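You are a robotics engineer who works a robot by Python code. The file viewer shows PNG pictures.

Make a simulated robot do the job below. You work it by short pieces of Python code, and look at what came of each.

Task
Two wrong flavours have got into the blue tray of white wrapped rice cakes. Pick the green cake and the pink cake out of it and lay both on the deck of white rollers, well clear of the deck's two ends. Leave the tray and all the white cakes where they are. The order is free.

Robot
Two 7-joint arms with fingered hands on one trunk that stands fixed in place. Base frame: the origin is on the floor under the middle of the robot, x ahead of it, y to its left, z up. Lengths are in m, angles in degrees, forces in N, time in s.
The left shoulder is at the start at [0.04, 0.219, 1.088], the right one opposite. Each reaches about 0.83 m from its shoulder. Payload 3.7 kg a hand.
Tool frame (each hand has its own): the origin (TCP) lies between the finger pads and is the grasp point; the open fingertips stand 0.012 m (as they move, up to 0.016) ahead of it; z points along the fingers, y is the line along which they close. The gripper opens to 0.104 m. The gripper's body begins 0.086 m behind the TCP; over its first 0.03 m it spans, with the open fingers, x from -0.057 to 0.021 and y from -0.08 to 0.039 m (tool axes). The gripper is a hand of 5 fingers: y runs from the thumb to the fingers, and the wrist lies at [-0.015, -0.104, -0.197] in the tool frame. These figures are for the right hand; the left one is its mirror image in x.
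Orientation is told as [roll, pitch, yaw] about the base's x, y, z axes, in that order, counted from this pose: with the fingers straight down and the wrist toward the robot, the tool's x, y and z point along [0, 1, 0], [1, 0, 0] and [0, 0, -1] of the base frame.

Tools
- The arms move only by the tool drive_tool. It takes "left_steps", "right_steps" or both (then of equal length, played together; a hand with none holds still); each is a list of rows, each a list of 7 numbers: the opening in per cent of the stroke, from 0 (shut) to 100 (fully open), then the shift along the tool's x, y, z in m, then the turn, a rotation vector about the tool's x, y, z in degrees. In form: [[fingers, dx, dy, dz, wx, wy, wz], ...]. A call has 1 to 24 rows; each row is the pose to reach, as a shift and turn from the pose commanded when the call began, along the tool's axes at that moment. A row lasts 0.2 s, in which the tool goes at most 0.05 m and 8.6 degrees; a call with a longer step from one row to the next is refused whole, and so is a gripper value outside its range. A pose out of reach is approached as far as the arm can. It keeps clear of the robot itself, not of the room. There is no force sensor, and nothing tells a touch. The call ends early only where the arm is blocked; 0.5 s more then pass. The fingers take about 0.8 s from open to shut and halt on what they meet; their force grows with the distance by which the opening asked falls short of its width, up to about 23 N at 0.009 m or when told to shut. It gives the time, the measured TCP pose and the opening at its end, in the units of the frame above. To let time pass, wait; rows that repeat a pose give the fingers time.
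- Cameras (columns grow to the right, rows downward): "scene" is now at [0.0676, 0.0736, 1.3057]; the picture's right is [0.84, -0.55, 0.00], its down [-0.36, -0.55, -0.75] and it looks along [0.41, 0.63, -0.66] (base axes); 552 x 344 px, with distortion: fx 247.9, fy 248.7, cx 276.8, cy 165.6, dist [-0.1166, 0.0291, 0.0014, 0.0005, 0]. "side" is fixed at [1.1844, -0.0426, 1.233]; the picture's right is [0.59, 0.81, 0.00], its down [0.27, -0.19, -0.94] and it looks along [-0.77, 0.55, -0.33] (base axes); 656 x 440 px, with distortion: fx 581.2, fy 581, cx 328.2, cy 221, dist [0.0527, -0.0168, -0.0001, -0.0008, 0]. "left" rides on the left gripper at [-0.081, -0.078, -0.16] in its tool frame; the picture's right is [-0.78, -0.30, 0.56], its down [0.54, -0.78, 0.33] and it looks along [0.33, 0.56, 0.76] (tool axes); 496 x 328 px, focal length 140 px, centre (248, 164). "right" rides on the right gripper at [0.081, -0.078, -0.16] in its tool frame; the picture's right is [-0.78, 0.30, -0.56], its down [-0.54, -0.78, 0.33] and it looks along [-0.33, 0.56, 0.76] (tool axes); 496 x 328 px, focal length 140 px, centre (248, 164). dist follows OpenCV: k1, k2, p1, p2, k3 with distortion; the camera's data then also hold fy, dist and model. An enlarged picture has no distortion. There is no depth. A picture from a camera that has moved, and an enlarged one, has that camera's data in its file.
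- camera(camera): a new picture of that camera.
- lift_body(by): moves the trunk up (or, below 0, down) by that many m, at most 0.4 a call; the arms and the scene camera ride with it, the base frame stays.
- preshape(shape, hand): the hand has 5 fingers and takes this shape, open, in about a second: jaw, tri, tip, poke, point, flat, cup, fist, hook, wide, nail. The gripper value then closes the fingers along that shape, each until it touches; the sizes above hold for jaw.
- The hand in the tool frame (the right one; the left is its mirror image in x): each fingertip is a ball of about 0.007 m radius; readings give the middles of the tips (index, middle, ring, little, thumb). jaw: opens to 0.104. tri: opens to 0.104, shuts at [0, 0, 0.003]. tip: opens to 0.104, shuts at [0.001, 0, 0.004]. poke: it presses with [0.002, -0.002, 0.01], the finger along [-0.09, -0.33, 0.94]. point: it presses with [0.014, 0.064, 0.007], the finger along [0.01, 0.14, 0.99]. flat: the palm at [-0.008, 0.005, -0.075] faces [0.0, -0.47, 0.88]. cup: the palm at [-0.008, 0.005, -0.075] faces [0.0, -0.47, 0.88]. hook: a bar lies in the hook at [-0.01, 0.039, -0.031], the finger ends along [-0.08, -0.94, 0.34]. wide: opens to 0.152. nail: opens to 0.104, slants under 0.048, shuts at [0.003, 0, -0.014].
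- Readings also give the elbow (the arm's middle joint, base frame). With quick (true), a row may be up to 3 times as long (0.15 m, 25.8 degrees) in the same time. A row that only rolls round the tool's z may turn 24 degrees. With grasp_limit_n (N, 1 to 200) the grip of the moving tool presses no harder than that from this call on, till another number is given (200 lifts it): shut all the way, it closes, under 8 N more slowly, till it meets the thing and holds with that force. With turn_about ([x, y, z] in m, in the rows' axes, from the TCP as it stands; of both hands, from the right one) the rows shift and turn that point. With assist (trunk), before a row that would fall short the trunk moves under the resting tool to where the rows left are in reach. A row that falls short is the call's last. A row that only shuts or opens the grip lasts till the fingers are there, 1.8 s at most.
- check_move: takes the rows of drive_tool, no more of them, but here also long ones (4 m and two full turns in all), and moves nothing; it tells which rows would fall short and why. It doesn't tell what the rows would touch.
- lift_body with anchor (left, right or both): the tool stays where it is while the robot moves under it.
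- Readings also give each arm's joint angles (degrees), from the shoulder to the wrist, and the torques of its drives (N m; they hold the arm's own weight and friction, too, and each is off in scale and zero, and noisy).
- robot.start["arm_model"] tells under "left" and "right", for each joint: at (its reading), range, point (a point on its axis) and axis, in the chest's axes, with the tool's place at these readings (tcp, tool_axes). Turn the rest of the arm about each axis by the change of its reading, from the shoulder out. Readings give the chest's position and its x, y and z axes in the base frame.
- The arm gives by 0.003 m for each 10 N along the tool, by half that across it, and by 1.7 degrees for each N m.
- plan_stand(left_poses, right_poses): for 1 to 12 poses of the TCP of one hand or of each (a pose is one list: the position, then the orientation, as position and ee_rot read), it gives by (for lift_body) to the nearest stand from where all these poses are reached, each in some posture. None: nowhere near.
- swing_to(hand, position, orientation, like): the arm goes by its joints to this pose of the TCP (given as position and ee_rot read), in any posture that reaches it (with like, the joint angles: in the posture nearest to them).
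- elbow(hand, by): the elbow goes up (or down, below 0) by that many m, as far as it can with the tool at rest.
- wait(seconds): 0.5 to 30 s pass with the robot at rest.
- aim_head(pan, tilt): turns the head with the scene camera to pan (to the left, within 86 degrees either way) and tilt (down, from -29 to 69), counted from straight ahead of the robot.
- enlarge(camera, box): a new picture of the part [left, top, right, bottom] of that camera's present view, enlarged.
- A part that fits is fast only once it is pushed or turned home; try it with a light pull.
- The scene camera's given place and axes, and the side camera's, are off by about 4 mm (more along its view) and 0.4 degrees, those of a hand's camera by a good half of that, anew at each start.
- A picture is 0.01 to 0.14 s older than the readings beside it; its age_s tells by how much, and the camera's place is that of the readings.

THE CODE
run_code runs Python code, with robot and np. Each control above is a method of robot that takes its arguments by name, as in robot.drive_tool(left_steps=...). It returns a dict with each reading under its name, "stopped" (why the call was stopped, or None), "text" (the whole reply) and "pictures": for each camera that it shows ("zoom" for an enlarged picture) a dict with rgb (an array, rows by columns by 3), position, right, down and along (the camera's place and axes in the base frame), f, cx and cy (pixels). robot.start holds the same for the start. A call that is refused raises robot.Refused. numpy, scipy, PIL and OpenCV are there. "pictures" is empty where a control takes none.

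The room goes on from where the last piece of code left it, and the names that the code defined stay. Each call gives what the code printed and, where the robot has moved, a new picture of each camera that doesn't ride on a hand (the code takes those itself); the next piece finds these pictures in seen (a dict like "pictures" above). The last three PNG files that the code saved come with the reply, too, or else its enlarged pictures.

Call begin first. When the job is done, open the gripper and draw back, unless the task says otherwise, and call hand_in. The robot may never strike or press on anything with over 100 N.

Request:
begin()

```text
The code runs in /workdir/runs/start0.
t: 0.0
left_position: [0.3352, 0.3589, 1.0475]
left_ee_rot: [-0.1, -0.1, 0.0]
left_gripper_width: 0.1038
left_shape: jaw
left_fingertips: [[-0.0062, 0.0586, 0.0032], [0.011, 0.0589, 0.004], [0.0284, 0.0602, -0.0002], [0.043, 0.0572, -0.0199], [0.0005, -0.0593, 0.0017]]
left_joint angles: [44.6, 106.5, -14.1, 131.0, 98.6, -74.7, 36.6]
left_joint torques: [3.01, 7.69, 5.67, -2.59, -0.41, 0.66, 0.05]
left_elbow: [-0.006, 0.5264, 1.1636]
right_position: [0.4243, 0.0473, 1.0296]
right_ee_rot: [0.0, 0.1, -0.2]
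right_gripper_width: 0.1036
right_shape: jaw
right_fingertips: [[0.0065, 0.0586, 0.0036], [-0.0111, 0.0584, 0.0042], [-0.0281, 0.0591, 0.0002], [-0.0428, 0.0568, -0.0187], [-0.0006, -0.0586, 0.0016]]
right_joint angles: [109.1, 11.0, -82.3, 106.0, -105.8, 98.6, -87.3]
right_joint torques: [17.36, 1.5, 6.52, -2.81, -0.8, -0.01, 0.06]
right_elbow: [0.3344, -0.2641, 1.1925]
trunk travel left (down, up): [-0.325, 0.146]
chest position: [0.0005, 0.0025, 1.0866]
chest axes: [[1.0, -0.0004, -0.0007], [0.0004, 1.0, -0.0019], [0.0007, 0.0019, 1.0]]
head pan, tilt: [56.7, 41.2]
at 0 s; pictures: scene, side
```

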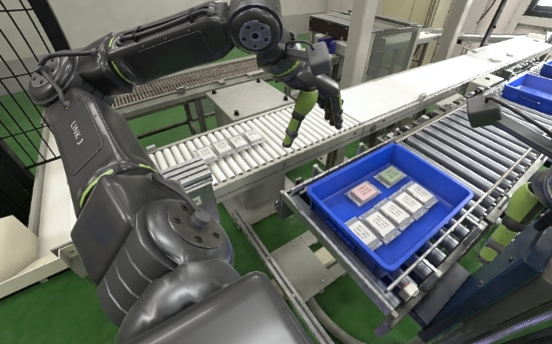

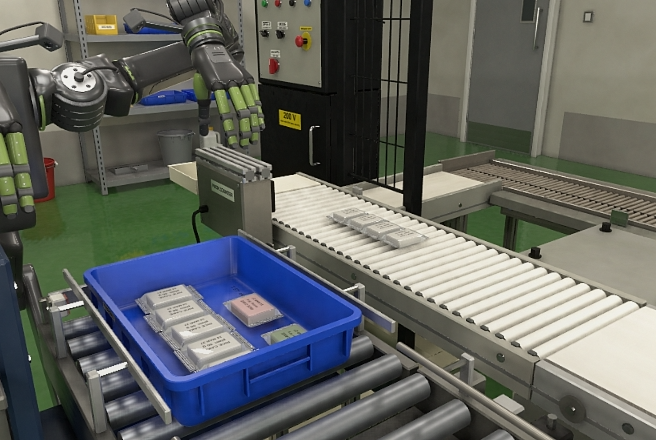

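```python
import numpy as np, cv2
from PIL import Image
print(robot.start.keys())
for k,v in robot.start['pictures'].items():
    print(k,{a:(b if a!='rgb' else b.shape) for a,b in v.items()})
print(robot.start['arm_model'])
z1=robot.enlarge(camera='scene',box=[290,130,490,290])
z2=robot.enlarge(camera='side',box=[80,220,380,430])
l=robot.camera(camera='left')
Image.fromarray(z1['pictures']['zoom']['rgb']).save('a.png')
Image.fromarray(z2['pictures']['zoom']['rgb']).save('b.png')
Image.fromarray(l['pictures']['left']['rgb']).resize((992,656),Image.LANCZOS).save('c.png')
for z in (z1,z2): print({a:(b if a!='rgb' else b.shape) for a,b in z['pictures']['zoom'].items()})
print({a:(b if a!='rgb' else b.shape) for a,b in l['pictures']['left'].items()})
```

```text
dict_keys(['stopped', 'text', 't', 'left_position', 'left_ee_rot', 'left_gripper_width', 'left_shape', 'left_fingertips', 'left_joint angles', 'left_joint torques', 'left_elbow', 'right_position', 'right_ee_rot', 'right_gripper_width', 'right_shape', 'right_fingertips', 'right_joint angles', 'right_joint torques', 'right_elbow', 'trunk travel left (down, up)', 'chest position', 'chest axes', 'head pan, tilt', 'pictures', 'arm_model'])
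scene {'position': array([0.0676, 0.0736, 1.3057]), 'right': array([ 8.354e-01, -5.497e-01,  5.000e-04]), 'down': array([-0.3626, -0.5517, -0.7511]), 'along': array([ 0.4131,  0.6272, -0.6602]), 'f': 247.9, 'cx': 276.8, 'cy': 165.6, 'fy': 248.7, 'dist': array([-0.1166,  0.0291,  0.0014,  0.0005,  0.    ]), 'model': 'radial', 'age_s': 0.036, 'rgb': (344, 552, 3)}
right {'position': array([0.3462, 0.128 , 1.1903]), 'right': array([ 0.2954, -0.7766,  0.5564]), 'down': array([-0.7786, -0.5332, -0.3307]), 'along': array([ 0.5535, -0.3356, -0.7622]), 'f': 139.7, 'cx': 248.0, 'cy': 164.0, 'age_s': 0.044, 'rgb': (328, 496, 3)}
left {'position': array([0.2567, 0.2781, 1.2087]), 'right': array([-0.2965, -0.7754, -0.5576]), 'down': array([-0.7762,  0.5358, -0.3324]), 'along': array([ 0.5565,  0.3342, -0.7607]), 'f': 139.7, 'cx': 248.0, 'cy': 164.0, 'age_s': 0.032, 'rgb': (328, 496, 3)}
side {'position': array([ 1.1844, -0.0426,  1.233 ]), 'right': array([0.5852, 0.8109, 0.    ]), 'down': array([ 0.2685, -0.1938, -0.9436]), 'along': array([-0.7652,  0.5521, -0.3312]), 'f': 581.2, 'cx': 328.2, 'cy': 221.0, 'fy': 581.0, 'dist': array([ 0.0527, -0.0168, -0.0001, -0.0008,  0.    ]), 'model': 'radial', 'age_s': 0.053, 'rgb': (440, 656, 3)}
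{'left': {'at': [44.56, 106.52, -14.11, 130.95, 98.59, -74.74, 36.64], 'range': [[-66.0, 170.0], [-23.0, 147.0], [-147.0, 147.0], [2.0, 144.0], [-164.0, 164.0], [-115.0, 115.0], [-172.0, 172.0]], 'point': [[0.0393, 0.1485, 0.0009], [0.0393, 0.217, 0.001], [0.0203, 0.3082, 0.0205], [-0.007, 0.5224, 0.0761], [0.074, 0.4837, 0.1098], [0.2285, 0.369, 0.1606], [0.2617, 0.3691, 0.1167]], 'axis': [[0.0, -1.0, -0.0019], [0.712, -0.0014, 0.7022], [0.1996, -0.9583, -0.2043], [0.4793, 0.2774, -0.8327], [-0.7763, 0.5765, -0.2549], [-0.4763, -0.8014, -0.3618], [-0.6026, -0.0022, 0.798]], 'slides': [False, False, False, False, False, False, False], 'tcp': [0.3332, 0.3545, -0.0366], 'tool_axes': [[0.0001, 1.0, 0.0028], [1.0, -0.0001, 0.001], [0.001, 0.0028, -1.0]]}, 'right': {'at': [109.11, 11.02, -82.29, 106.03, -105.84, 98.62, -87.28], 'range': [[-66.0, 170.0], [-23.0, 147.0], [-147.0, 147.0], [2.0, 144.0], [-164.0, 164.0], [-115.0, 115.0], [-172.0, 172.0]], 'point': [[0.0393, -0.1527, 0.0003], [0.0393, -0.2212, 0.0002], [0.1275, -0.2395, 0.0308], [0.3361, -0.2626, 0.106], [0.3428, -0.1684, 0.1221], [0.3177, 0.0282, 0.1409], [0.3508, 0.0283, 0.097]], 'axis': [[0.0, -1.0, -0.0019], [0.328, 0.0018, -0.9447], [0.9273, -0.1918, 0.3216], [-0.3493, -0.1334, 0.9275], [-0.1263, 0.9875, 0.0945], [-0.7978, -0.0445, -0.6012], [0.6017, 0.0017, -0.7987]], 'slides': [False, False, False, False, False, False, False], 'tcp': [0.4221, 0.0437, -0.0563], 'tool_axes': [[0.0013, 1.0, 0.0031], [1.0, -0.0013, -0.0001], [-0.0001, 0.0031, -1.0]]}}
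{'position': array([0.0676, 0.0736, 1.3057]), 'right': array([ 8.354e-01, -5.497e-01,  5.000e-04]), 'down': array([-0.3626, -0.5517, -0.7511]), 'along': array([ 0.4131,  0.6272, -0.6602]), 'f': 489.4, 'cx': 30.2, 'cy': 76.7, 'age_s': 0.036, 'rgb': (347, 552, 3)}
{'position': array([ 1.1844, -0.0426,  1.233 ]), 'right': array([0.5852, 0.8109, 0.    ]), 'down': array([ 0.2685, -0.1938, -0.9436]), 'along': array([-0.7652,  0.5521, -0.3312]), 'f': 1235.5, 'cx': 534.0, 'cy': 2.1, 'age_s': 0.053, 'rgb': (444, 656, 3)}
{'position': array([0.2567, 0.2781, 1.2087]), 'right': array([-0.2965, -0.7754, -0.5576]), 'down': array([-0.7762,  0.5358, -0.3324]), 'along': array([ 0.5565,  0.3342, -0.7607]), 'f': 139.7, 'cx': 248.0, 'cy': 164.0, 'age_s': 0.032, 'rgb': (328, 496, 3)}
at 0 s; pictures: a.png, b.png, c.png
```

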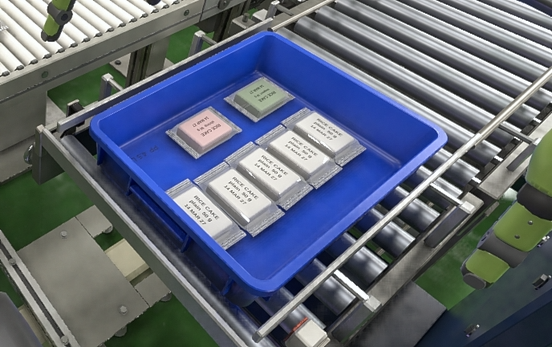

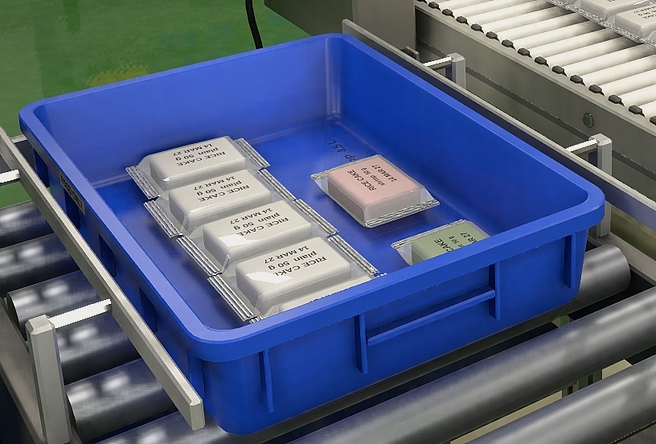

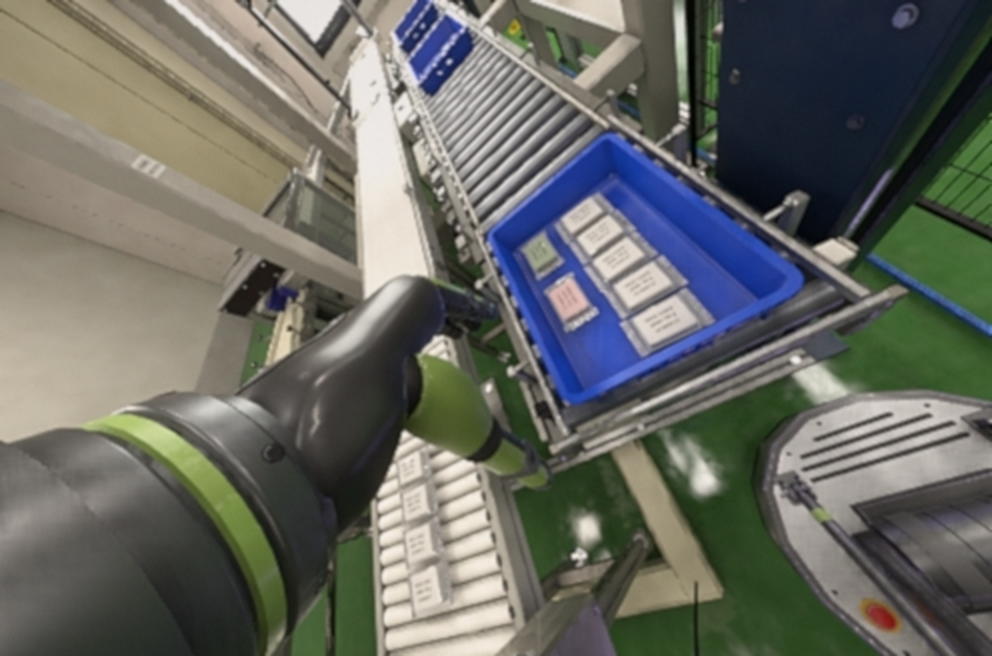

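```python
from scipy.spatial.transform import Rotation as Rot
def ray(c,u,v):
    if 'dist' in c:
        K=np.array([[c['f'],0,c['cx']],[0,c['fy'],c['cy']],[0,0,1]])
        x,y=cv2.undistortPoints(np.array([[[u,v]]],float),K,c['dist'])[0,0]
    else:
        x,y=(u-c['cx'])/c['f'],(v-c['cy'])/c['f']
    d=c['right']*x+c['down']*y+c['along']
    return np.array(c['position']),d/np.linalg.norm(d)
def onz(c,u,v,z):
    p,d=ray(c,u,v); return p+d*(z-p[2])/d[2]
def tri(*obs):
    A=np.zeros((3,3));b=np.zeros(3);rs=[]
    for c,u,v in obs:
        p,d=ray(c,u,v);M=np.eye(3)-np.outer(d,d);A+=M;b+=M@p;rs.append((p,M))
    X=np.linalg.solve(A,b)
    return X.round(4),[round(float(np.linalg.norm(M@(X-p))),4) for p,M in rs]
def proj(c,X):
    q=np.array(X)-c['position'];x,y,z=q@c['right'],q@c['down'],q@c['along']
    x/=z;y/=z
    if 'dist' in c:
        k1,k2,p1,p2,k3=c['dist'];r2=x*x+y*y;s=1+k1*r2+k2*r2*r2
        x,y=x*s+2*p1*x*y+p2*(r2+2*x*x),y*s+p1*(r2+2*y*y)+2*p2*x*y
    return np.array([c['cx']+c['f']*x,c['cy']+c.get('fy',c['f'])*y])
def up(c,s):
    d=dict(c);im=Image.fromarray(c['rgb']);d['rgb']=np.array(im.resize((int(im.width*s),int(im.height*s)),Image.LANCZOS))
    d['f']=c['f']*s;d['cx']=(c['cx']+.5)*s-.5;d['cy']=(c['cy']+.5)*s-.5
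    if 'fy' in c:d['fy']=c['fy']*s
    return d
def zoom(cam,box,name=None,s=1.6):
    c=up(robot.enlarge(camera=cam,box=box)['pictures']['zoom'],s)
    if name: Image.fromarray(c['rgb']).save(name)
    return c
S1=zoom('scene',[335,155,427,215],'a.png')
D1=zoom('side',[205,280,315,355],'b.png')
L1=zoom('left',[245,105,335,180],'c.png')
```

```text
at 0 s; pictures: a.png, b.png, c.png
```

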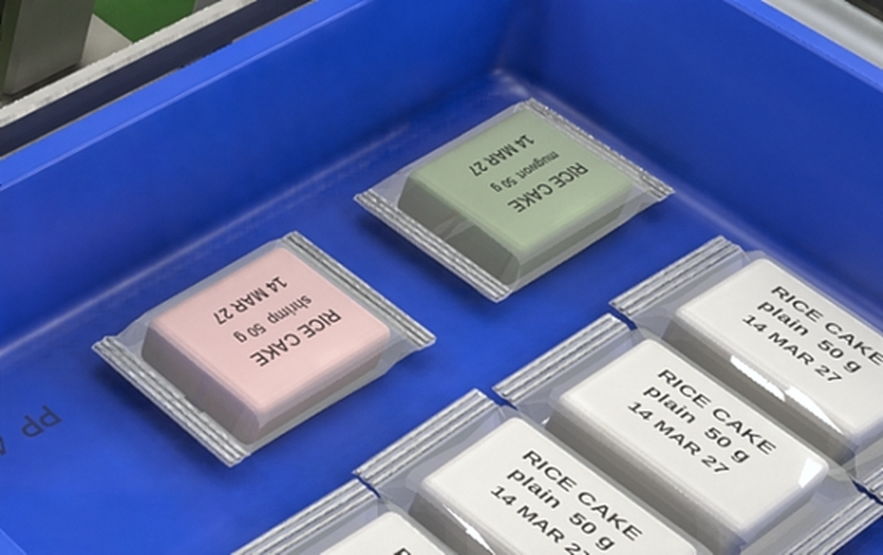

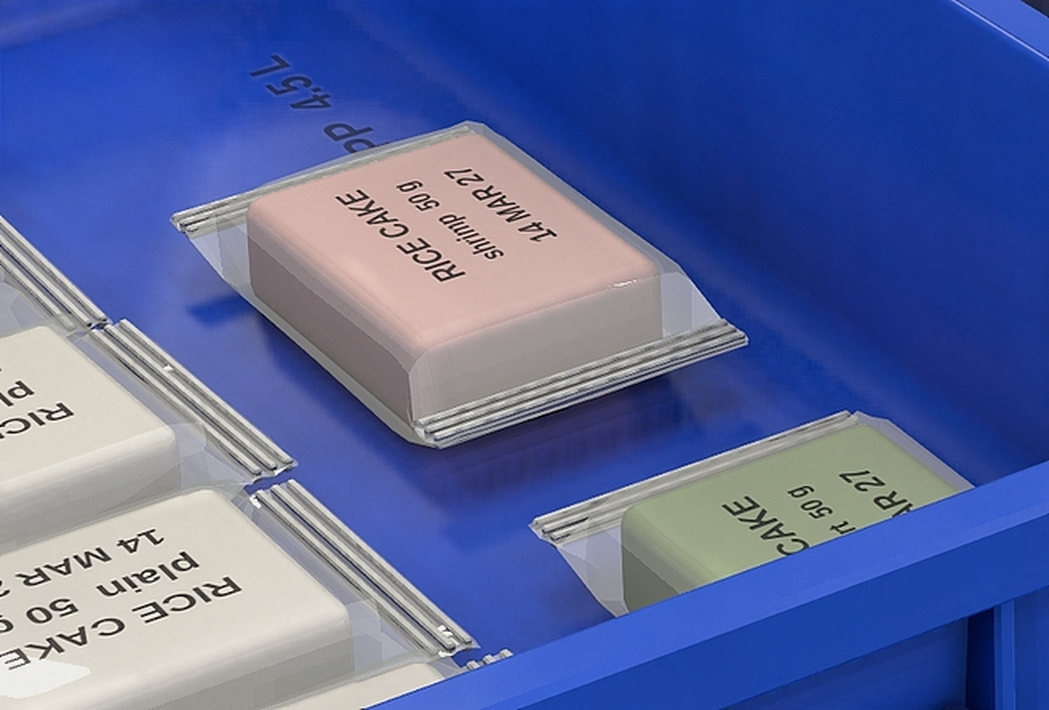

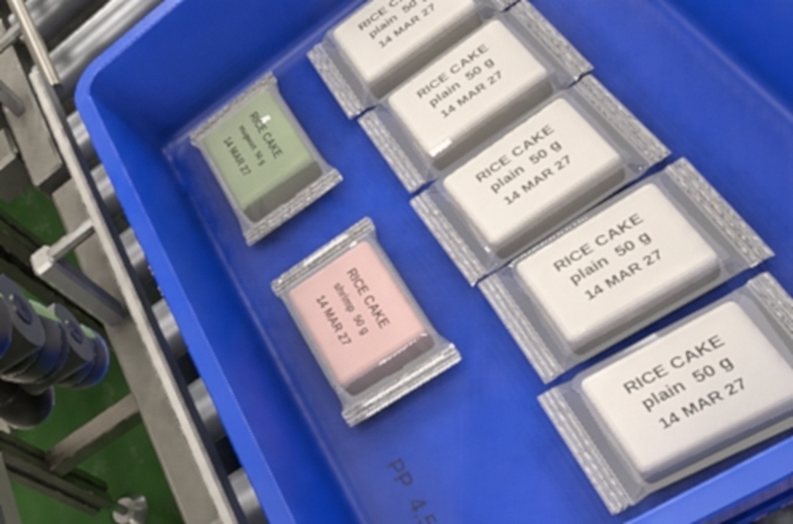

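```python
for n,o in dict(pA=((93,346),(470,124),(350,424)),pB=((232,466),(171,220),(460,355)),pC=((436,340),(430,445),(370,218)),pD=((297,232),(747,342),(272,287)),
  gA=((355,198),(850,412),(249,244)),gB=((500,301),(530,526),(342,178)),gC=((675,192),None,(272,73)),gD=((530,99),None,(190,137)),
  pText=((278,322),(447,224),(351,310)),gText=((538,172),None,(249,150)),
  pR=((335,317),(452,276),(352,272)),p7=((218,319),(455,174),(346,341)),pE=((259,360),(346,200),(383,327)),
  w1=((722,237),None,(308,52)),w2=((612,303),(472,646),(351,117)),w3=((493,390),(252,497),(412,192)),w4=((355,471),(105,325),(476,283)) ).items():
    print(n,tri(*[(c,*p) for c,p in zip((S1,D1,L1),o) if p]))
S2=zoom('scene',[130,90,370,220],'a.png',2)
D2=zoom('side',[230,150,656,436],'b.png',1.7)
L2=zoom('left',[220,50,420,220],'c.png',2)
```

```text
pA (array([0.4559, 0.3399, 0.8277]), [0.0009, 0.0018, 0.001])
pB (array([0.4563, 0.2865, 0.827 ]), [0.0008, 0.0011, 0.0006])
pC (array([0.5419, 0.2861, 0.8265]), [0.0001, 0.0011, 0.001])
pD (array([0.5426, 0.3401, 0.8262]), [0.001, 0.0012, 0.0011])
gA (array([0.5708, 0.3402, 0.8267]), [0.0009, 0.0016, 0.0009])
gB (array([0.571 , 0.2862, 0.8266]), [0.0005, 0.0012, 0.0008])
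gC (array([0.655 , 0.2852, 0.8278]), [0.0, 0.0])
gD (array([0.6552, 0.3388, 0.8275]), [0.0002, 0.0002])
pText (array([0.4995, 0.3128, 0.8363]), [0.0013, 0.0012, 0.0007])
gText (array([0.6238, 0.315 , 0.8276]), [0.0022, 0.0022])
pR (array([0.5153, 0.3046, 0.8366]), [0.0009, 0.0015, 0.0006])
p7 (array([0.4861, 0.3219, 0.837 ]), [0.0005, 0.0008, 0.0005])
pE (array([0.483 , 0.3048, 0.8365]), [0.0009, 0.0003, 0.0007])
w1 (array([0.6502, 0.2651, 0.8278]), [0.0005, 0.0005])
w2 (array([0.5961, 0.2656, 0.8283]), [0.0004, 0.0013, 0.0009])
w3 (array([0.5391, 0.2627, 0.8265]), [0.0015, 0.0029, 0.0014])
w4 (array([0.4814, 0.2648, 0.8275]), [0.001, 0.0007, 0.0004])
at 0 s; pictures: a.png, b.png, c.png
```

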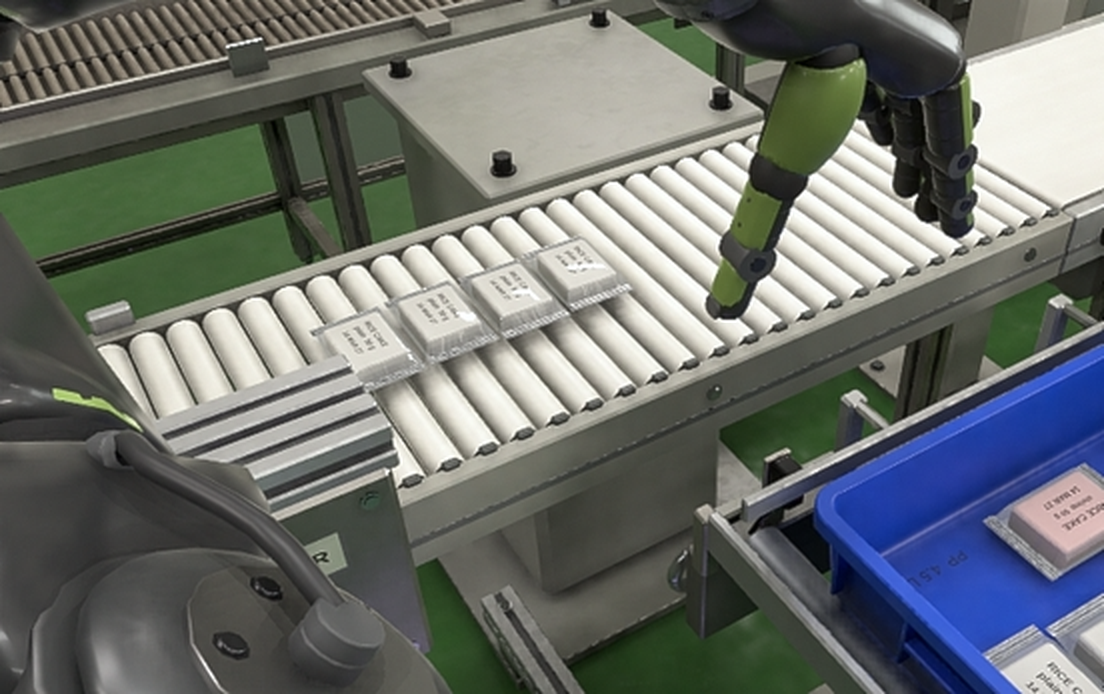

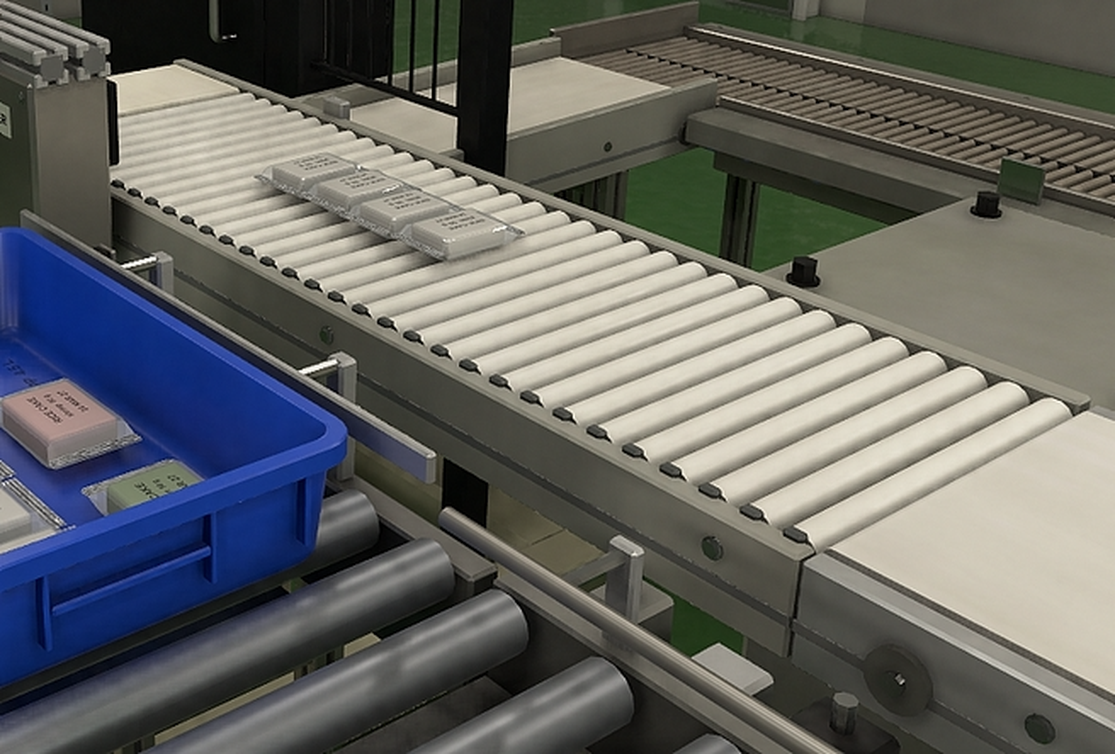

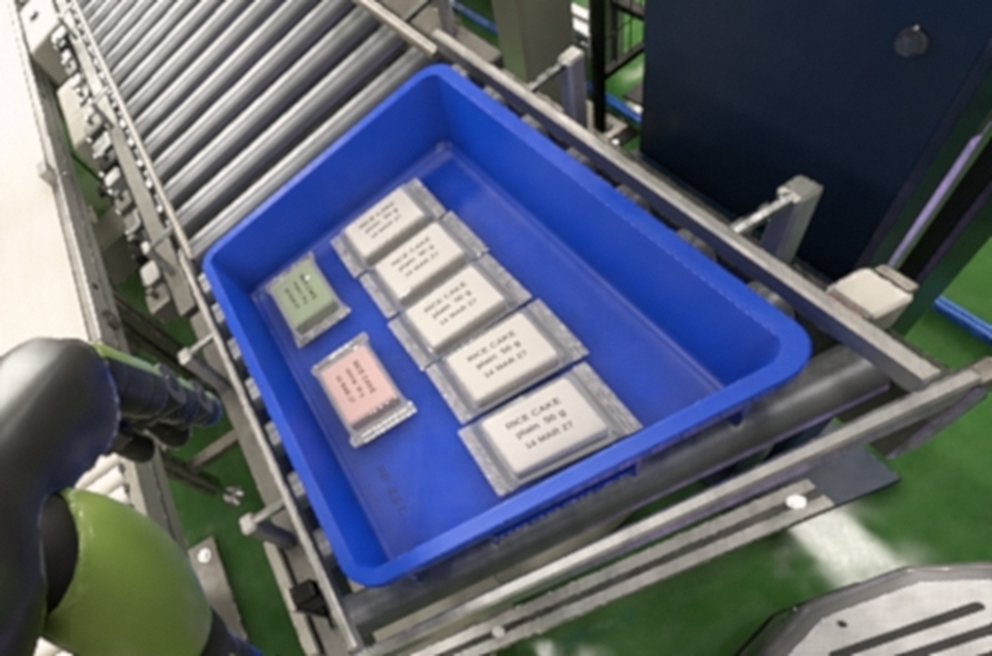

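```python
S0=z1['pictures']['zoom'];D0=z2['pictures']['zoom']
print('rim far-left outer',tri((S0,269,31),(D0,603,195),(L2,203,263)))
print('rim near-left outer',tri((S0,90,122),(D0,340,34),(L2,366,583)))
print('rim far-right outer',tri((S0,445,135),(D0,205,342),(L2,440,65)))
print('rim near-right',tri((S0,266,291),(D0,20,112),(L2,806,350)))
print('deck bolt',tri((S2,1030,255),(D2,711,547)),tri((S2,714,392),(D2,326,334)))
print('deck near corner',tri((S2,1063,212),(D2,808,556)))
print('black bolts',tri((S2,502,155),(D2,804,260)),tri((S2,720,90),(D2,986,196)))
print('cake on deck corner',tri((S2,632,288),(D2,447,257)),tri((S2,580,238),(D2,524,232)))
print('cake on deck corner',tri((S2,311,331),(D2,335,152)))
print('profile',tri((S2,346,356),(D2,104,40)))
def draw(c,lines,name):
    im=c['rgb'].copy()
    for pts,col in lines:
        P=np.array([proj(c,p) for p in pts]).round().astype(np.int32)
        cv2.polylines(im,[P],False,col,1,cv2.LINE_AA)
    Image.fromarray(im).save(name)
def rect(x0,x1,y0,y1,z): return [(x0,y0,z),(x1,y0,z),(x1,y1,z),(x0,y1,z),(x0,y0,z)]
def ortho(c,x0,x1,y0,y1,z,res=0.0005,name=None,step=0.02):
    xs=np.arange(x0,x1,res);ys=np.arange(y1,y0,-res)
    X,Y=np.meshgrid(xs,ys);Q=np.stack([X,Y,np.full_like(X,z)],-1)-c['position']
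    w=Q@c['along'];u=c['cx']+c['f']*(Q@c['right'])/w;v=c['cy']+c['f']*(Q@c['down'])/w
    im=cv2.remap(c['rgb'],u.astype(np.float32),v.astype(np.float32),cv2.INTER_LINEAR)
    for x in np.arange(np.ceil(x0/step)*step,x1,step):
        i=int((x-x0)/res);im[::4,i]=(255,255,0);cv2.putText(im,'%.2f'%x,(i,12),0,0.35,(255,255,0))
    for y in np.arange(np.ceil(y0/step)*step,y1,step):
        i=min(int((y1-y)/res),len(ys)-1);im[i,::4]=(255,255,0);cv2.putText(im,'%.2f'%y,(0,i),0,0.35,(255,255,0))
    if name: Image.fromarray(im).save(name)
    return im
_=ortho(L2,0.32,0.74,0.08,0.44,0.817,name='a.png')
```

```text
rim far-left outer (array([0.6802, 0.3702, 0.8826]), [0.0021, 0.0016, 0.0015])
rim near-left outer (array([0.3465, 0.3679, 0.8823]), [0.0009, 0.003, 0.0038])
rim far-right outer (array([0.6783, 0.1259, 0.881 ]), [0.0018, 0.0008, 0.0022])
rim near-right (array([0.3487, 0.126 , 0.8803]), [0.0013, 0.001, 0.0019])
deck bolt (array([0.7491, 0.5664, 0.7802]), [0.0019, 0.0019]) (array([0.419 , 0.5656, 0.7819]), [0.0014, 0.0014])
deck near corner (array([0.7991, 0.5791, 0.7976]), [0.0001, 0.0001])
black bolts (array([0.4746, 1.0357, 0.7436]), [0.0022, 0.0022]) (array([0.6673, 0.9216, 0.8488]), [0.0361, 0.0361])
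cake on deck corner (array([0.4175, 0.6774, 0.8111]), [0.0032, 0.0032]) (array([0.4165, 0.7575, 0.813 ]), [0.0024, 0.0024])
cake on deck corner (array([0.189 , 0.7542, 0.8167]), [0.0035, 0.0035])
profile (array([0.1649, 0.5428, 0.9445]), [0.001, 0.001])
at 0 s; pictures: a.png
```

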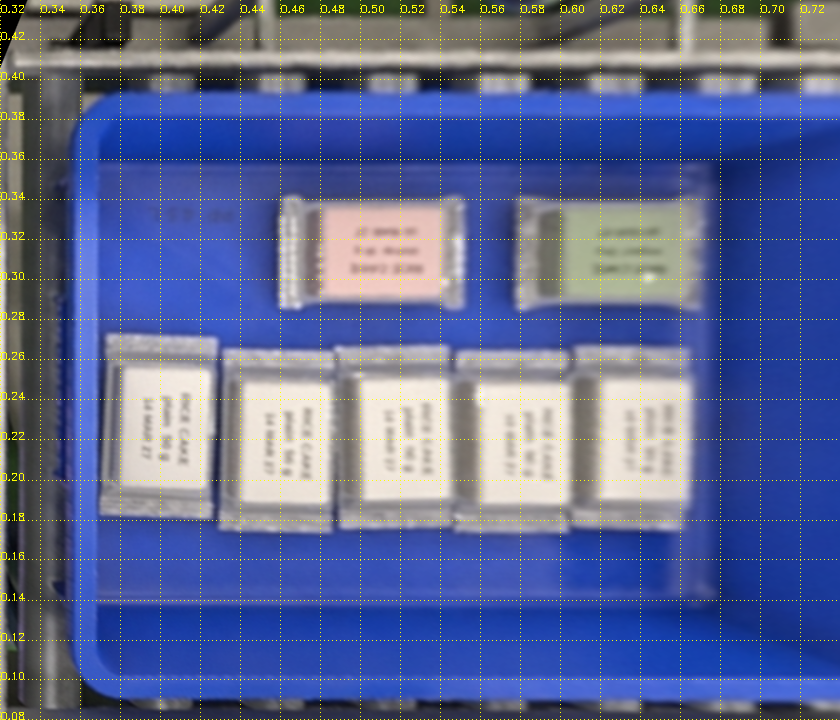

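```python
a=ortho(L2,0.32,0.74,0.08,0.44,0.883,res=0.0007)
b=ortho(S0,0.32,0.74,0.08,0.44,0.883,res=0.0007)
Image.fromarray(np.hstack([a,b])).save('a.png')
a=ortho(S2,-0.1,0.9,0.5,0.9,0.802,res=0.001,step=0.05)
b=ortho(D2,-0.1,0.9,0.5,0.9,0.802,res=0.001,step=0.05)
Image.fromarray(np.vstack([a,b])).save('b.png')
H=zoom('side',[160,0,310,170],'c.png',1.8)
```

```text
at 0 s; pictures: a.png, b.png, c.png
```

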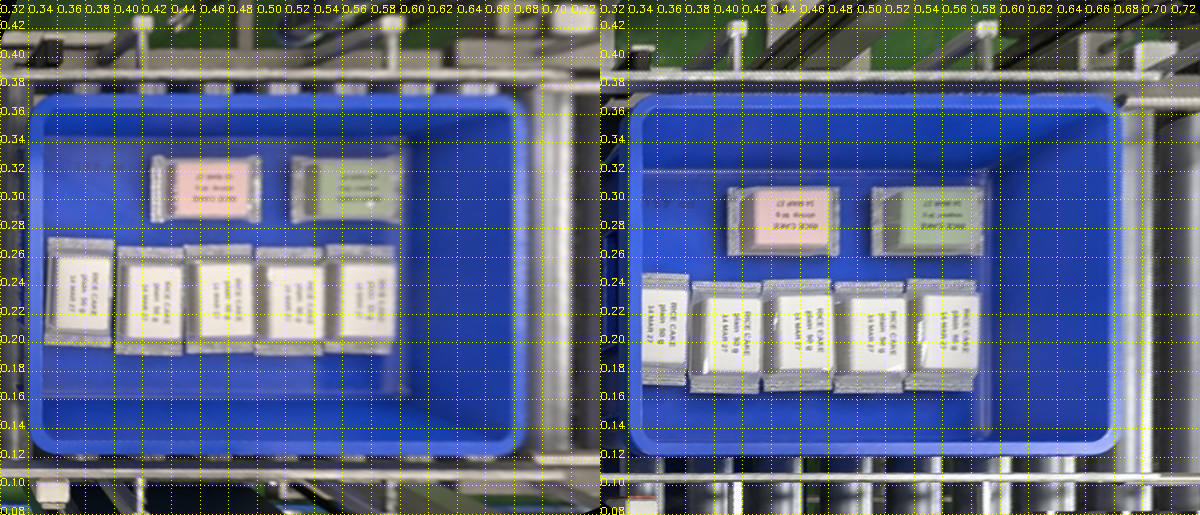

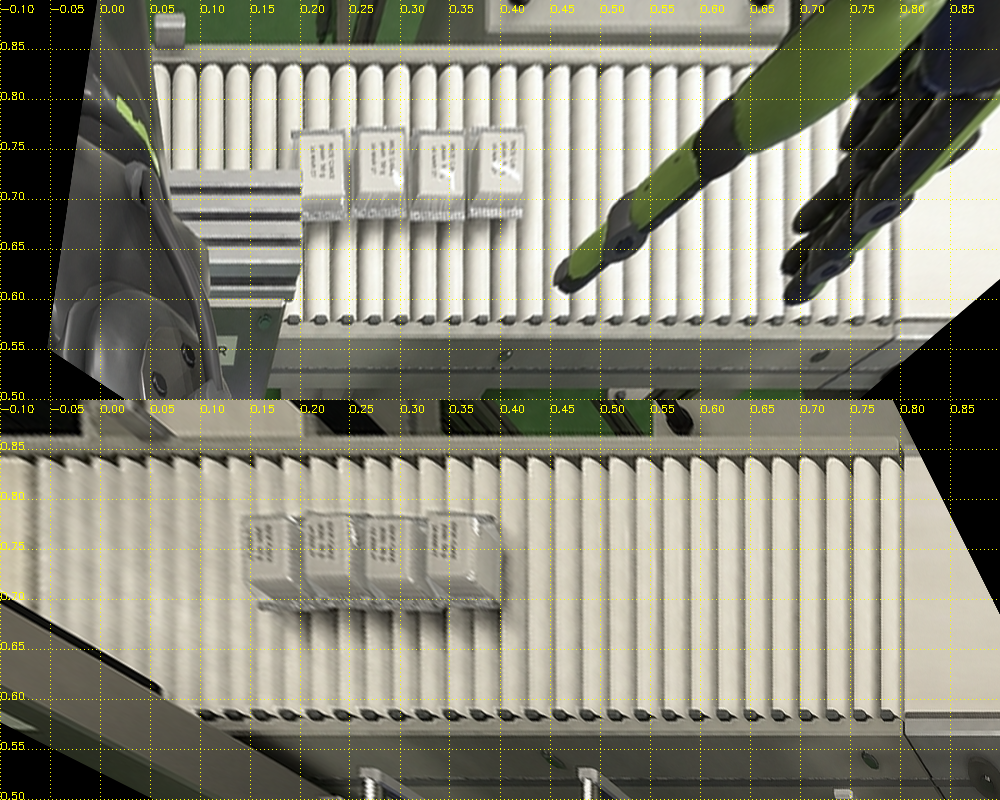

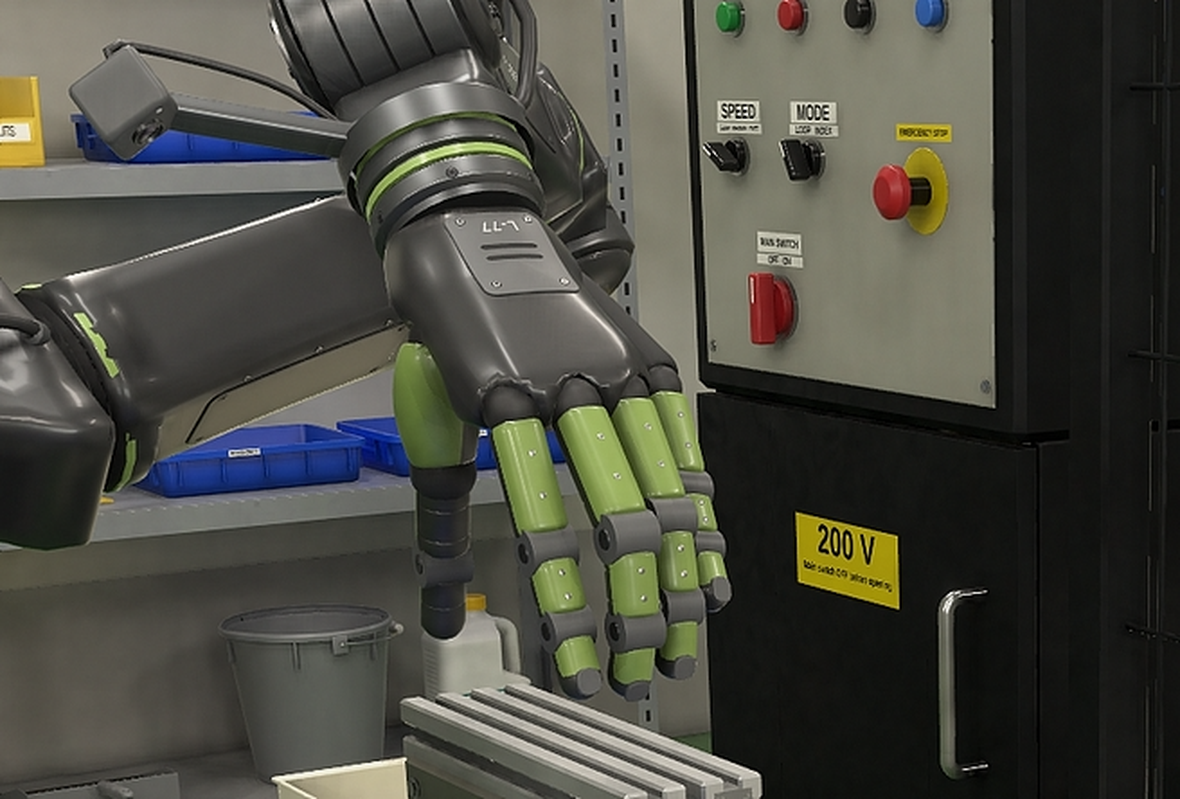

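```python
R0=np.array([[0,1,0],[1,0,0],[0,0,-1.]])
def RM(e): return Rot.from_euler('xyz',e,degrees=True).as_matrix()@R0
def EU(R): return Rot.from_matrix(R@R0.T).as_euler('xyz',degrees=True)
st=dict(robot.start)
def cur(h='left'): return np.array(st[h+'_position']),RM(st[h+'_ee_rot'])
def row(p0,Ra,p,R,g): return [float(g)]+[float(x) for x in Ra.T@(np.array(p)-p0)]+[float(x) for x in Rot.from_matrix(Ra.T@R).as_rotvec(degrees=True)]
def chk(poses,h='left',g=100):
    p0,Ra=cur(h)
    r=robot.check_move(**{h+'_steps':[row(p0,Ra,p,RM(e),g) for p,e in poses]})
    print(r['text']);return r
for yaw in (90,-90):
    print('yaw',yaw)
    chk([((0.5,0.313,0.98),(0,0,yaw)),((0.5,0.313,0.828),(0,0,yaw)),((0.5,0.313,0.95),(0,0,yaw)),((0.613,0.313,0.95),(0,0,yaw)),((0.613,0.313,0.828),(0,0,yaw)),((0.613,0.313,0.96),(0,0,yaw)),((0.52,0.68,0.96),(0,0,yaw)),((0.52,0.68,0.81),(0,0,yaw))])
    print(robot.plan_stand(left_poses=[[0.5,0.313,0.828,0,0,yaw],[0.613,0.313,0.828,0,0,yaw],[0.52,0.68,0.81,0,0,yaw]])['text'])
```

```text
yaw 90
every row is in reach
left fingertips at the last pose, as now bent (base frame): [[0.525, 0.737, 0.809], [0.508, 0.738, 0.808], [0.491, 0.739, 0.812], [0.476, 0.736, 0.831], [0.519, 0.62, 0.81]]
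by: None
yaw -90
left hand would fall short: row 4, 5, 6, 7, 8 (row 4: the arm is stretched; short by 0.012 m and 0.0 degrees; no clear posture reaches the last pose from here; with assist the robot looks for a place from which the rows are in reach)
left fingertips at the last pose, as now bent (base frame): [[0.513, 0.621, 0.809], [0.53, 0.62, 0.808], [0.547, 0.619, 0.812], [0.562, 0.622, 0.831], [0.519, 0.738, 0.81]]
by: None
at 0 s; pictures: scene, side
```

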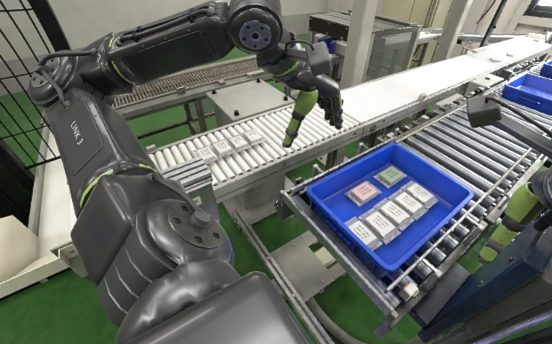

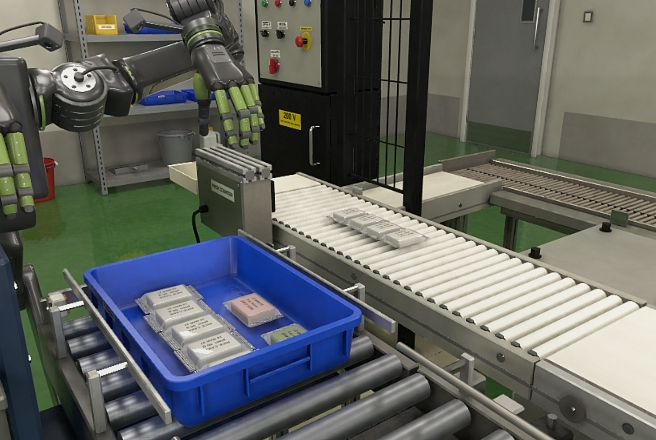

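```python
from scipy.spatial.transform import Slerp
G={'left':100.,'right':100.}
def show(r,h='left'):
    print('t',r['t'],'stopped',r['stopped'],'pos',r[h+'_position'],'rot',r[h+'_ee_rot'],'w',r[h+'_gripper_width'],'elbow',r[h+'_elbow'],'J',r[h+'_joint angles'],'chest',r['chest position'])
def upd(r,h='left',q=False):
    st.update({k:v for k,v in r.items() if k!='pictures'})
    if not q: show(r,h)
    return r
def move(p,e=None,g=None,h='left',step=0.025,astep=6,hold=1,**kw):
    p0,Ra=cur(h);R=Ra if e is None else RM(e)
    if g is not None:G[h]=float(g)
    p=np.array(p,float);rv=Rot.from_matrix(Ra.T@R).as_rotvec(degrees=True)
    n=int(max(1,np.ceil(np.linalg.norm(p-p0)/step),np.ceil(np.linalg.norm(rv)/astep)))
    assert n+hold<=24,n
    d=Ra.T@(p-p0)
    rows=[[G[h]]+[float(x) for x in d*k/n]+[float(x) for x in rv*k/n] for k in range(1,n+1)]
    rows+=[rows[-1]]*hold
    return upd(robot.drive_tool(**{h+'_steps':rows},**kw),h)
def grip(g,h='left',n=3,**kw):
    G[h]=float(g)
    return upd(robot.drive_tool(**{h+'_steps':[[float(g),0,0,0,0,0,0]]*n},**kw),h)
r=move((0.5,0.36,1.03),(0,0,59.5))
r=grip(58)
print(r['left_fingertips'])
def tdraw(c,name,pts=None):
    p,R=cur();L=[]
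    for y in np.arange(-0.08,0.081,0.02): L.append(([p+R@(0,y,0.02),p+R@(0,y,-0.12)],(255,255,0) if abs(y)>1e-6 else (255,0,0)))
    for z in np.arange(-0.12,0.021,0.02): L.append(([p+R@(0,-0.08,z),p+R@(0,0.08,z)],(255,255,0) if abs(z)>1e-6 else (255,0,0)))
    draw(c,L,name)
def around(cam,X,w,name=None,s=1.6,asp=0.67):
    c=robot.camera(camera=cam)['pictures'][cam];u,v=proj(c,X);Hh,W=c['rgb'].shape[:2]
    l=int(np.clip(u-w/2,0,W-w));t=int(np.clip(v-w*asp/2,0,Hh-w*asp))
    return zoom(cam,[l,t,l+w,t+int(w*asp)],name,s)
c=around('side',cur()[0]+(0,0,0.06),220);tdraw(c,'a.png')
```

```text
t 3.4 stopped None pos [0.498, 0.3597, 1.0309] rot [-0.1, 0.0, 59.4] w 0.1037 elbow [0.1804, 0.4232, 1.2844] J [-31.4, 138.2, 33.8, 101.2, 90.7, -80.7, 100.8] chest [0.0024, 0.0011, 1.0873]
t 4.8 stopped None pos [0.4971, 0.3604, 1.0302] rot [-0.1, 0.0, 59.4] w 0.0589 elbow [0.1832, 0.4225, 1.2884] J [-31.5, 138.3, 33.8, 101.3, 90.7, -80.6, 100.9] chest [0.0026, 0.0011, 1.0873]
[[-0.006, 0.0365, 0.0046], [0.0108, 0.0371, 0.0041], [0.0272, 0.0382, 0.0], [0.0421, 0.0385, -0.0123], [0.0004, -0.0375, 0.0025]]
at 5 s; pictures: scene, side, a.png
```

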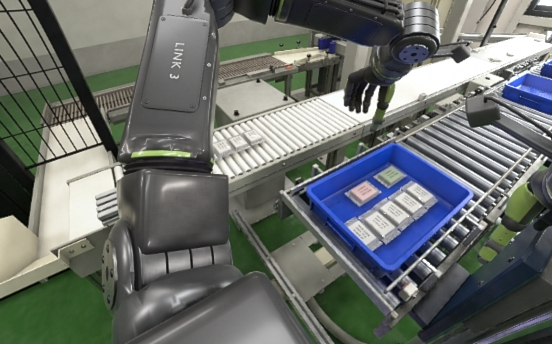

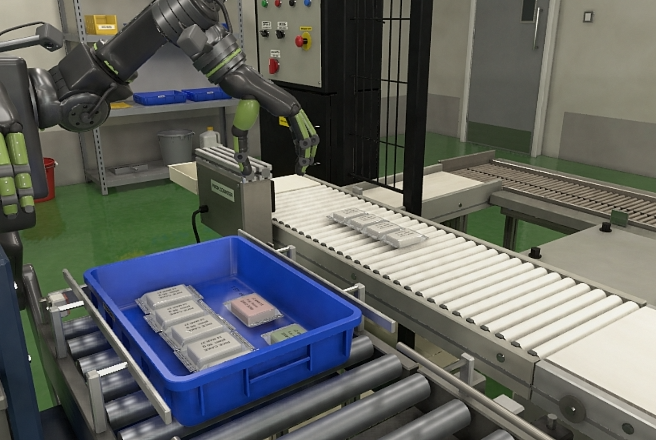

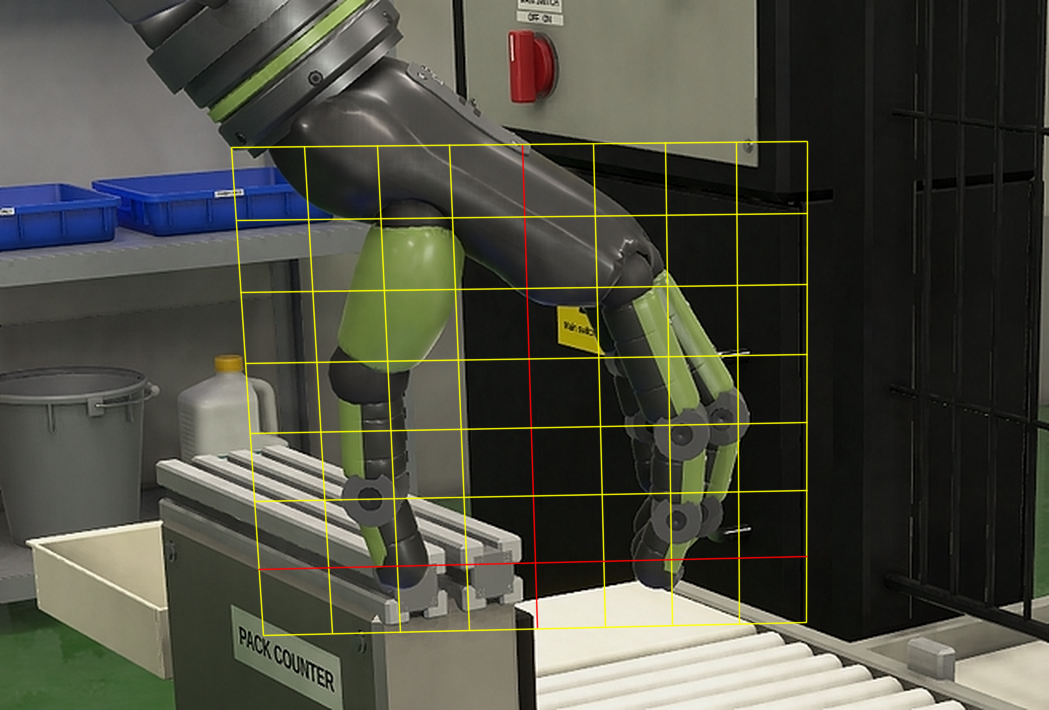

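```python
for sh,n in (('tri','a.png'),('tip','b.png')):
    r=upd(robot.preshape(shape=sh,hand='left'))
    r=grip(56)
    print(sh,r['left_fingertips'])
    c=around('side',cur()[0]+(0,0,0.05),170);tdraw(c,n)
c=around('scene',cur()[0]+(0,0,0.05),110,'c.png')
```

```text
t 5.7 stopped None pos [0.497, 0.3604, 1.0303] rot [-0.1, 0.0, 59.4] w 0.1034 elbow [0.1832, 0.4225, 1.2884] J [-31.5, 138.3, 33.8, 101.3, 90.7, -80.6, 100.9] chest [0.0026, 0.0011, 1.0873]
t 7.3 stopped None pos [0.497, 0.3604, 1.0302] rot [-0.1, 0.0, 59.4] w 0.0563 elbow [0.1832, 0.4225, 1.2884] J [-31.5, 138.3, 33.8, 101.3, 90.7, -80.6, 100.9] chest [0.0026, 0.0011, 1.0873]
tri [[-0.0086, 0.0358, 0.0047], [0.0092, 0.0356, 0.0038], [0.0247, -0.0065, -0.055], [0.036, -0.0088, -0.0609], [-0.0003, -0.0362, 0.0029]]
t 8.2 stopped None pos [0.497, 0.3604, 1.0303] rot [-0.1, 0.0, 59.4] w 0.0978 elbow [0.1832, 0.4225, 1.2884] J [-31.5, 138.3, 33.8, 101.3, 90.7, -80.6, 100.9] chest [0.0026, 0.0011, 1.0873]
t 10.4 stopped None pos [0.4971, 0.3604, 1.0302] rot [-0.1, 0.0, 59.4] w 0.0557 elbow [0.1832, 0.4225, 1.2884] J [-31.5, 138.3, 33.8, 101.3, 90.7, -80.6, 100.9] chest [0.0026, 0.0011, 1.0873]
tip [[0.0003, 0.0365, 0.0041], [0.0095, -0.0042, -0.0477], [0.0247, -0.0065, -0.055], [0.0359, -0.0081, -0.0614], [0.0006, -0.0373, 0.0024]]
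at 10 s; pictures: scene, side, a.png, b.png, c.png
```

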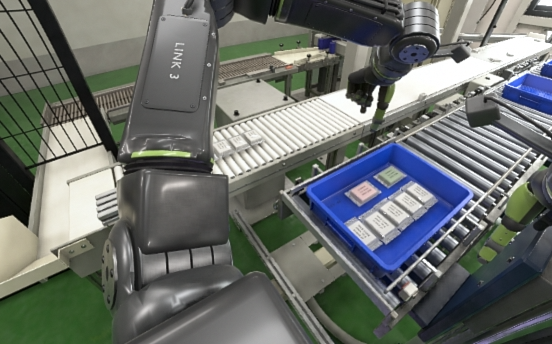

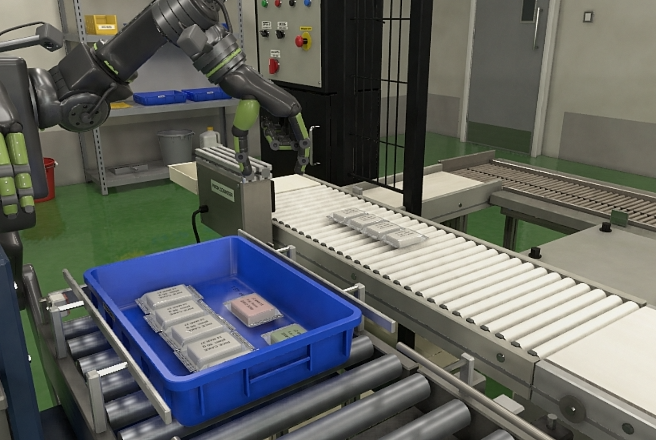

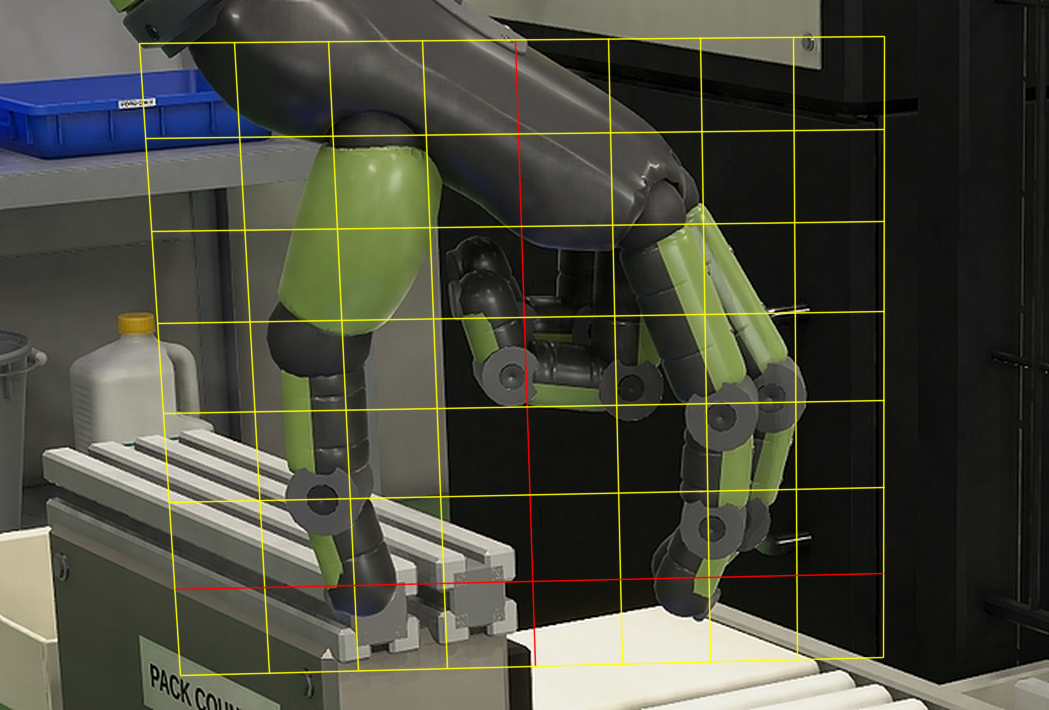

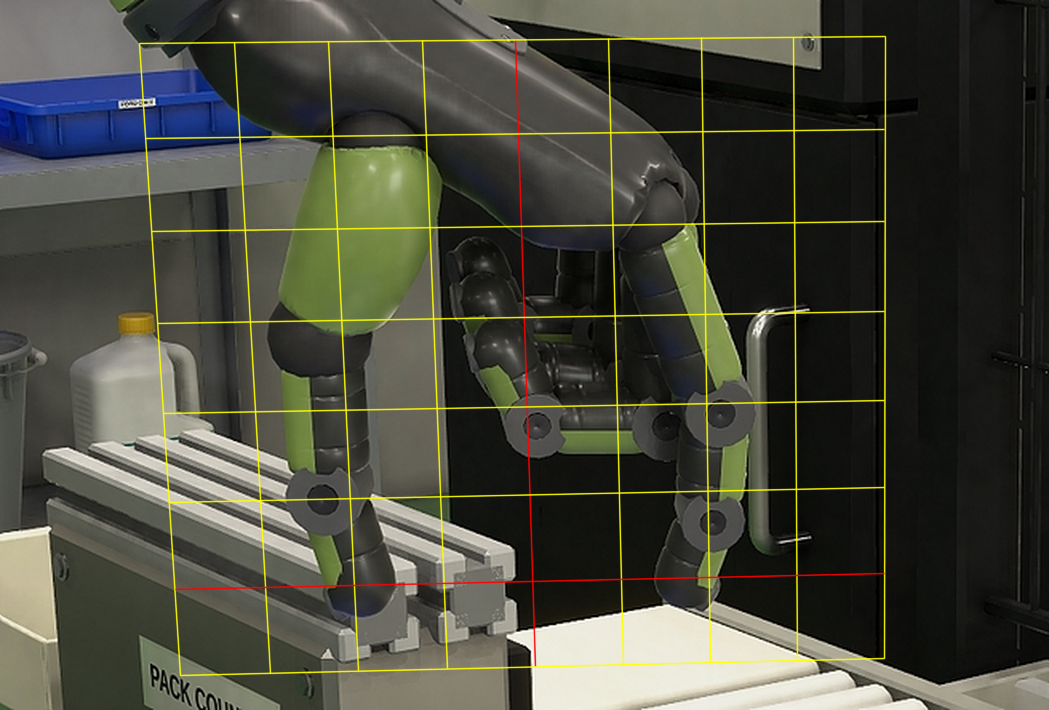

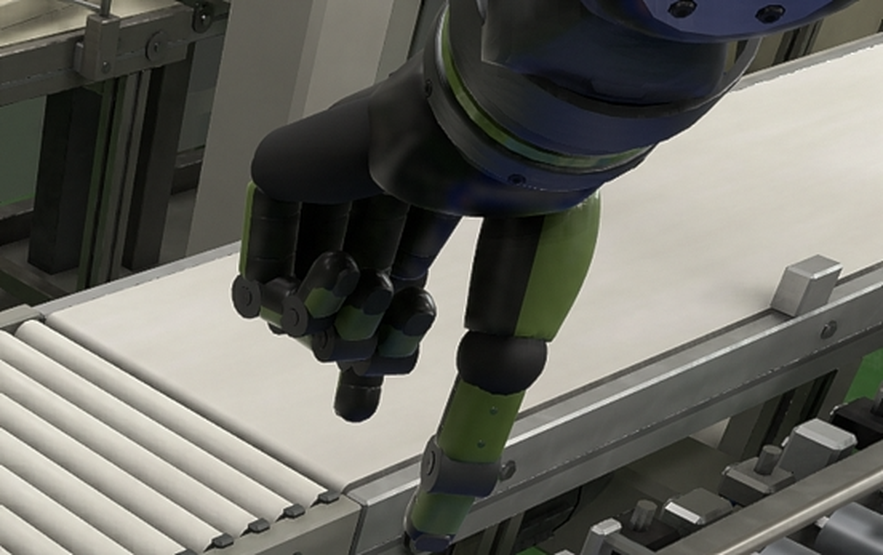

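```python
r=move((0.475,0.425,0.96),(0,0,90))
c=robot.camera(camera='left')['pictures']['left'];print(c['position'])
Image.fromarray(up(c,2)['rgb']).save('a.png')
L3=around('left',(0.556,0.32,0.83),170,None,2,asp=0.9)
Image.fromarray(L3['rgb']).save('b.png')
a=ortho(L3,0.43,0.70,0.25,0.40,0.83,res=0.00025,step=0.01,name='c.png')
```

```text
t 12.6 stopped None pos [0.4772, 0.4224, 0.9612] rot [0.1, -0.2, 90.2] w 0.0557 elbow [0.2091, 0.4315, 1.2502] J [-41.5, 135.6, 31.4, 96.2, 90.1, -89.7, 124.6] chest [0.0027, 0.0012, 1.0875]
[0.5573 0.3447 1.1198]
at 13 s; pictures: scene, side, a.png, b.png, c.png
```

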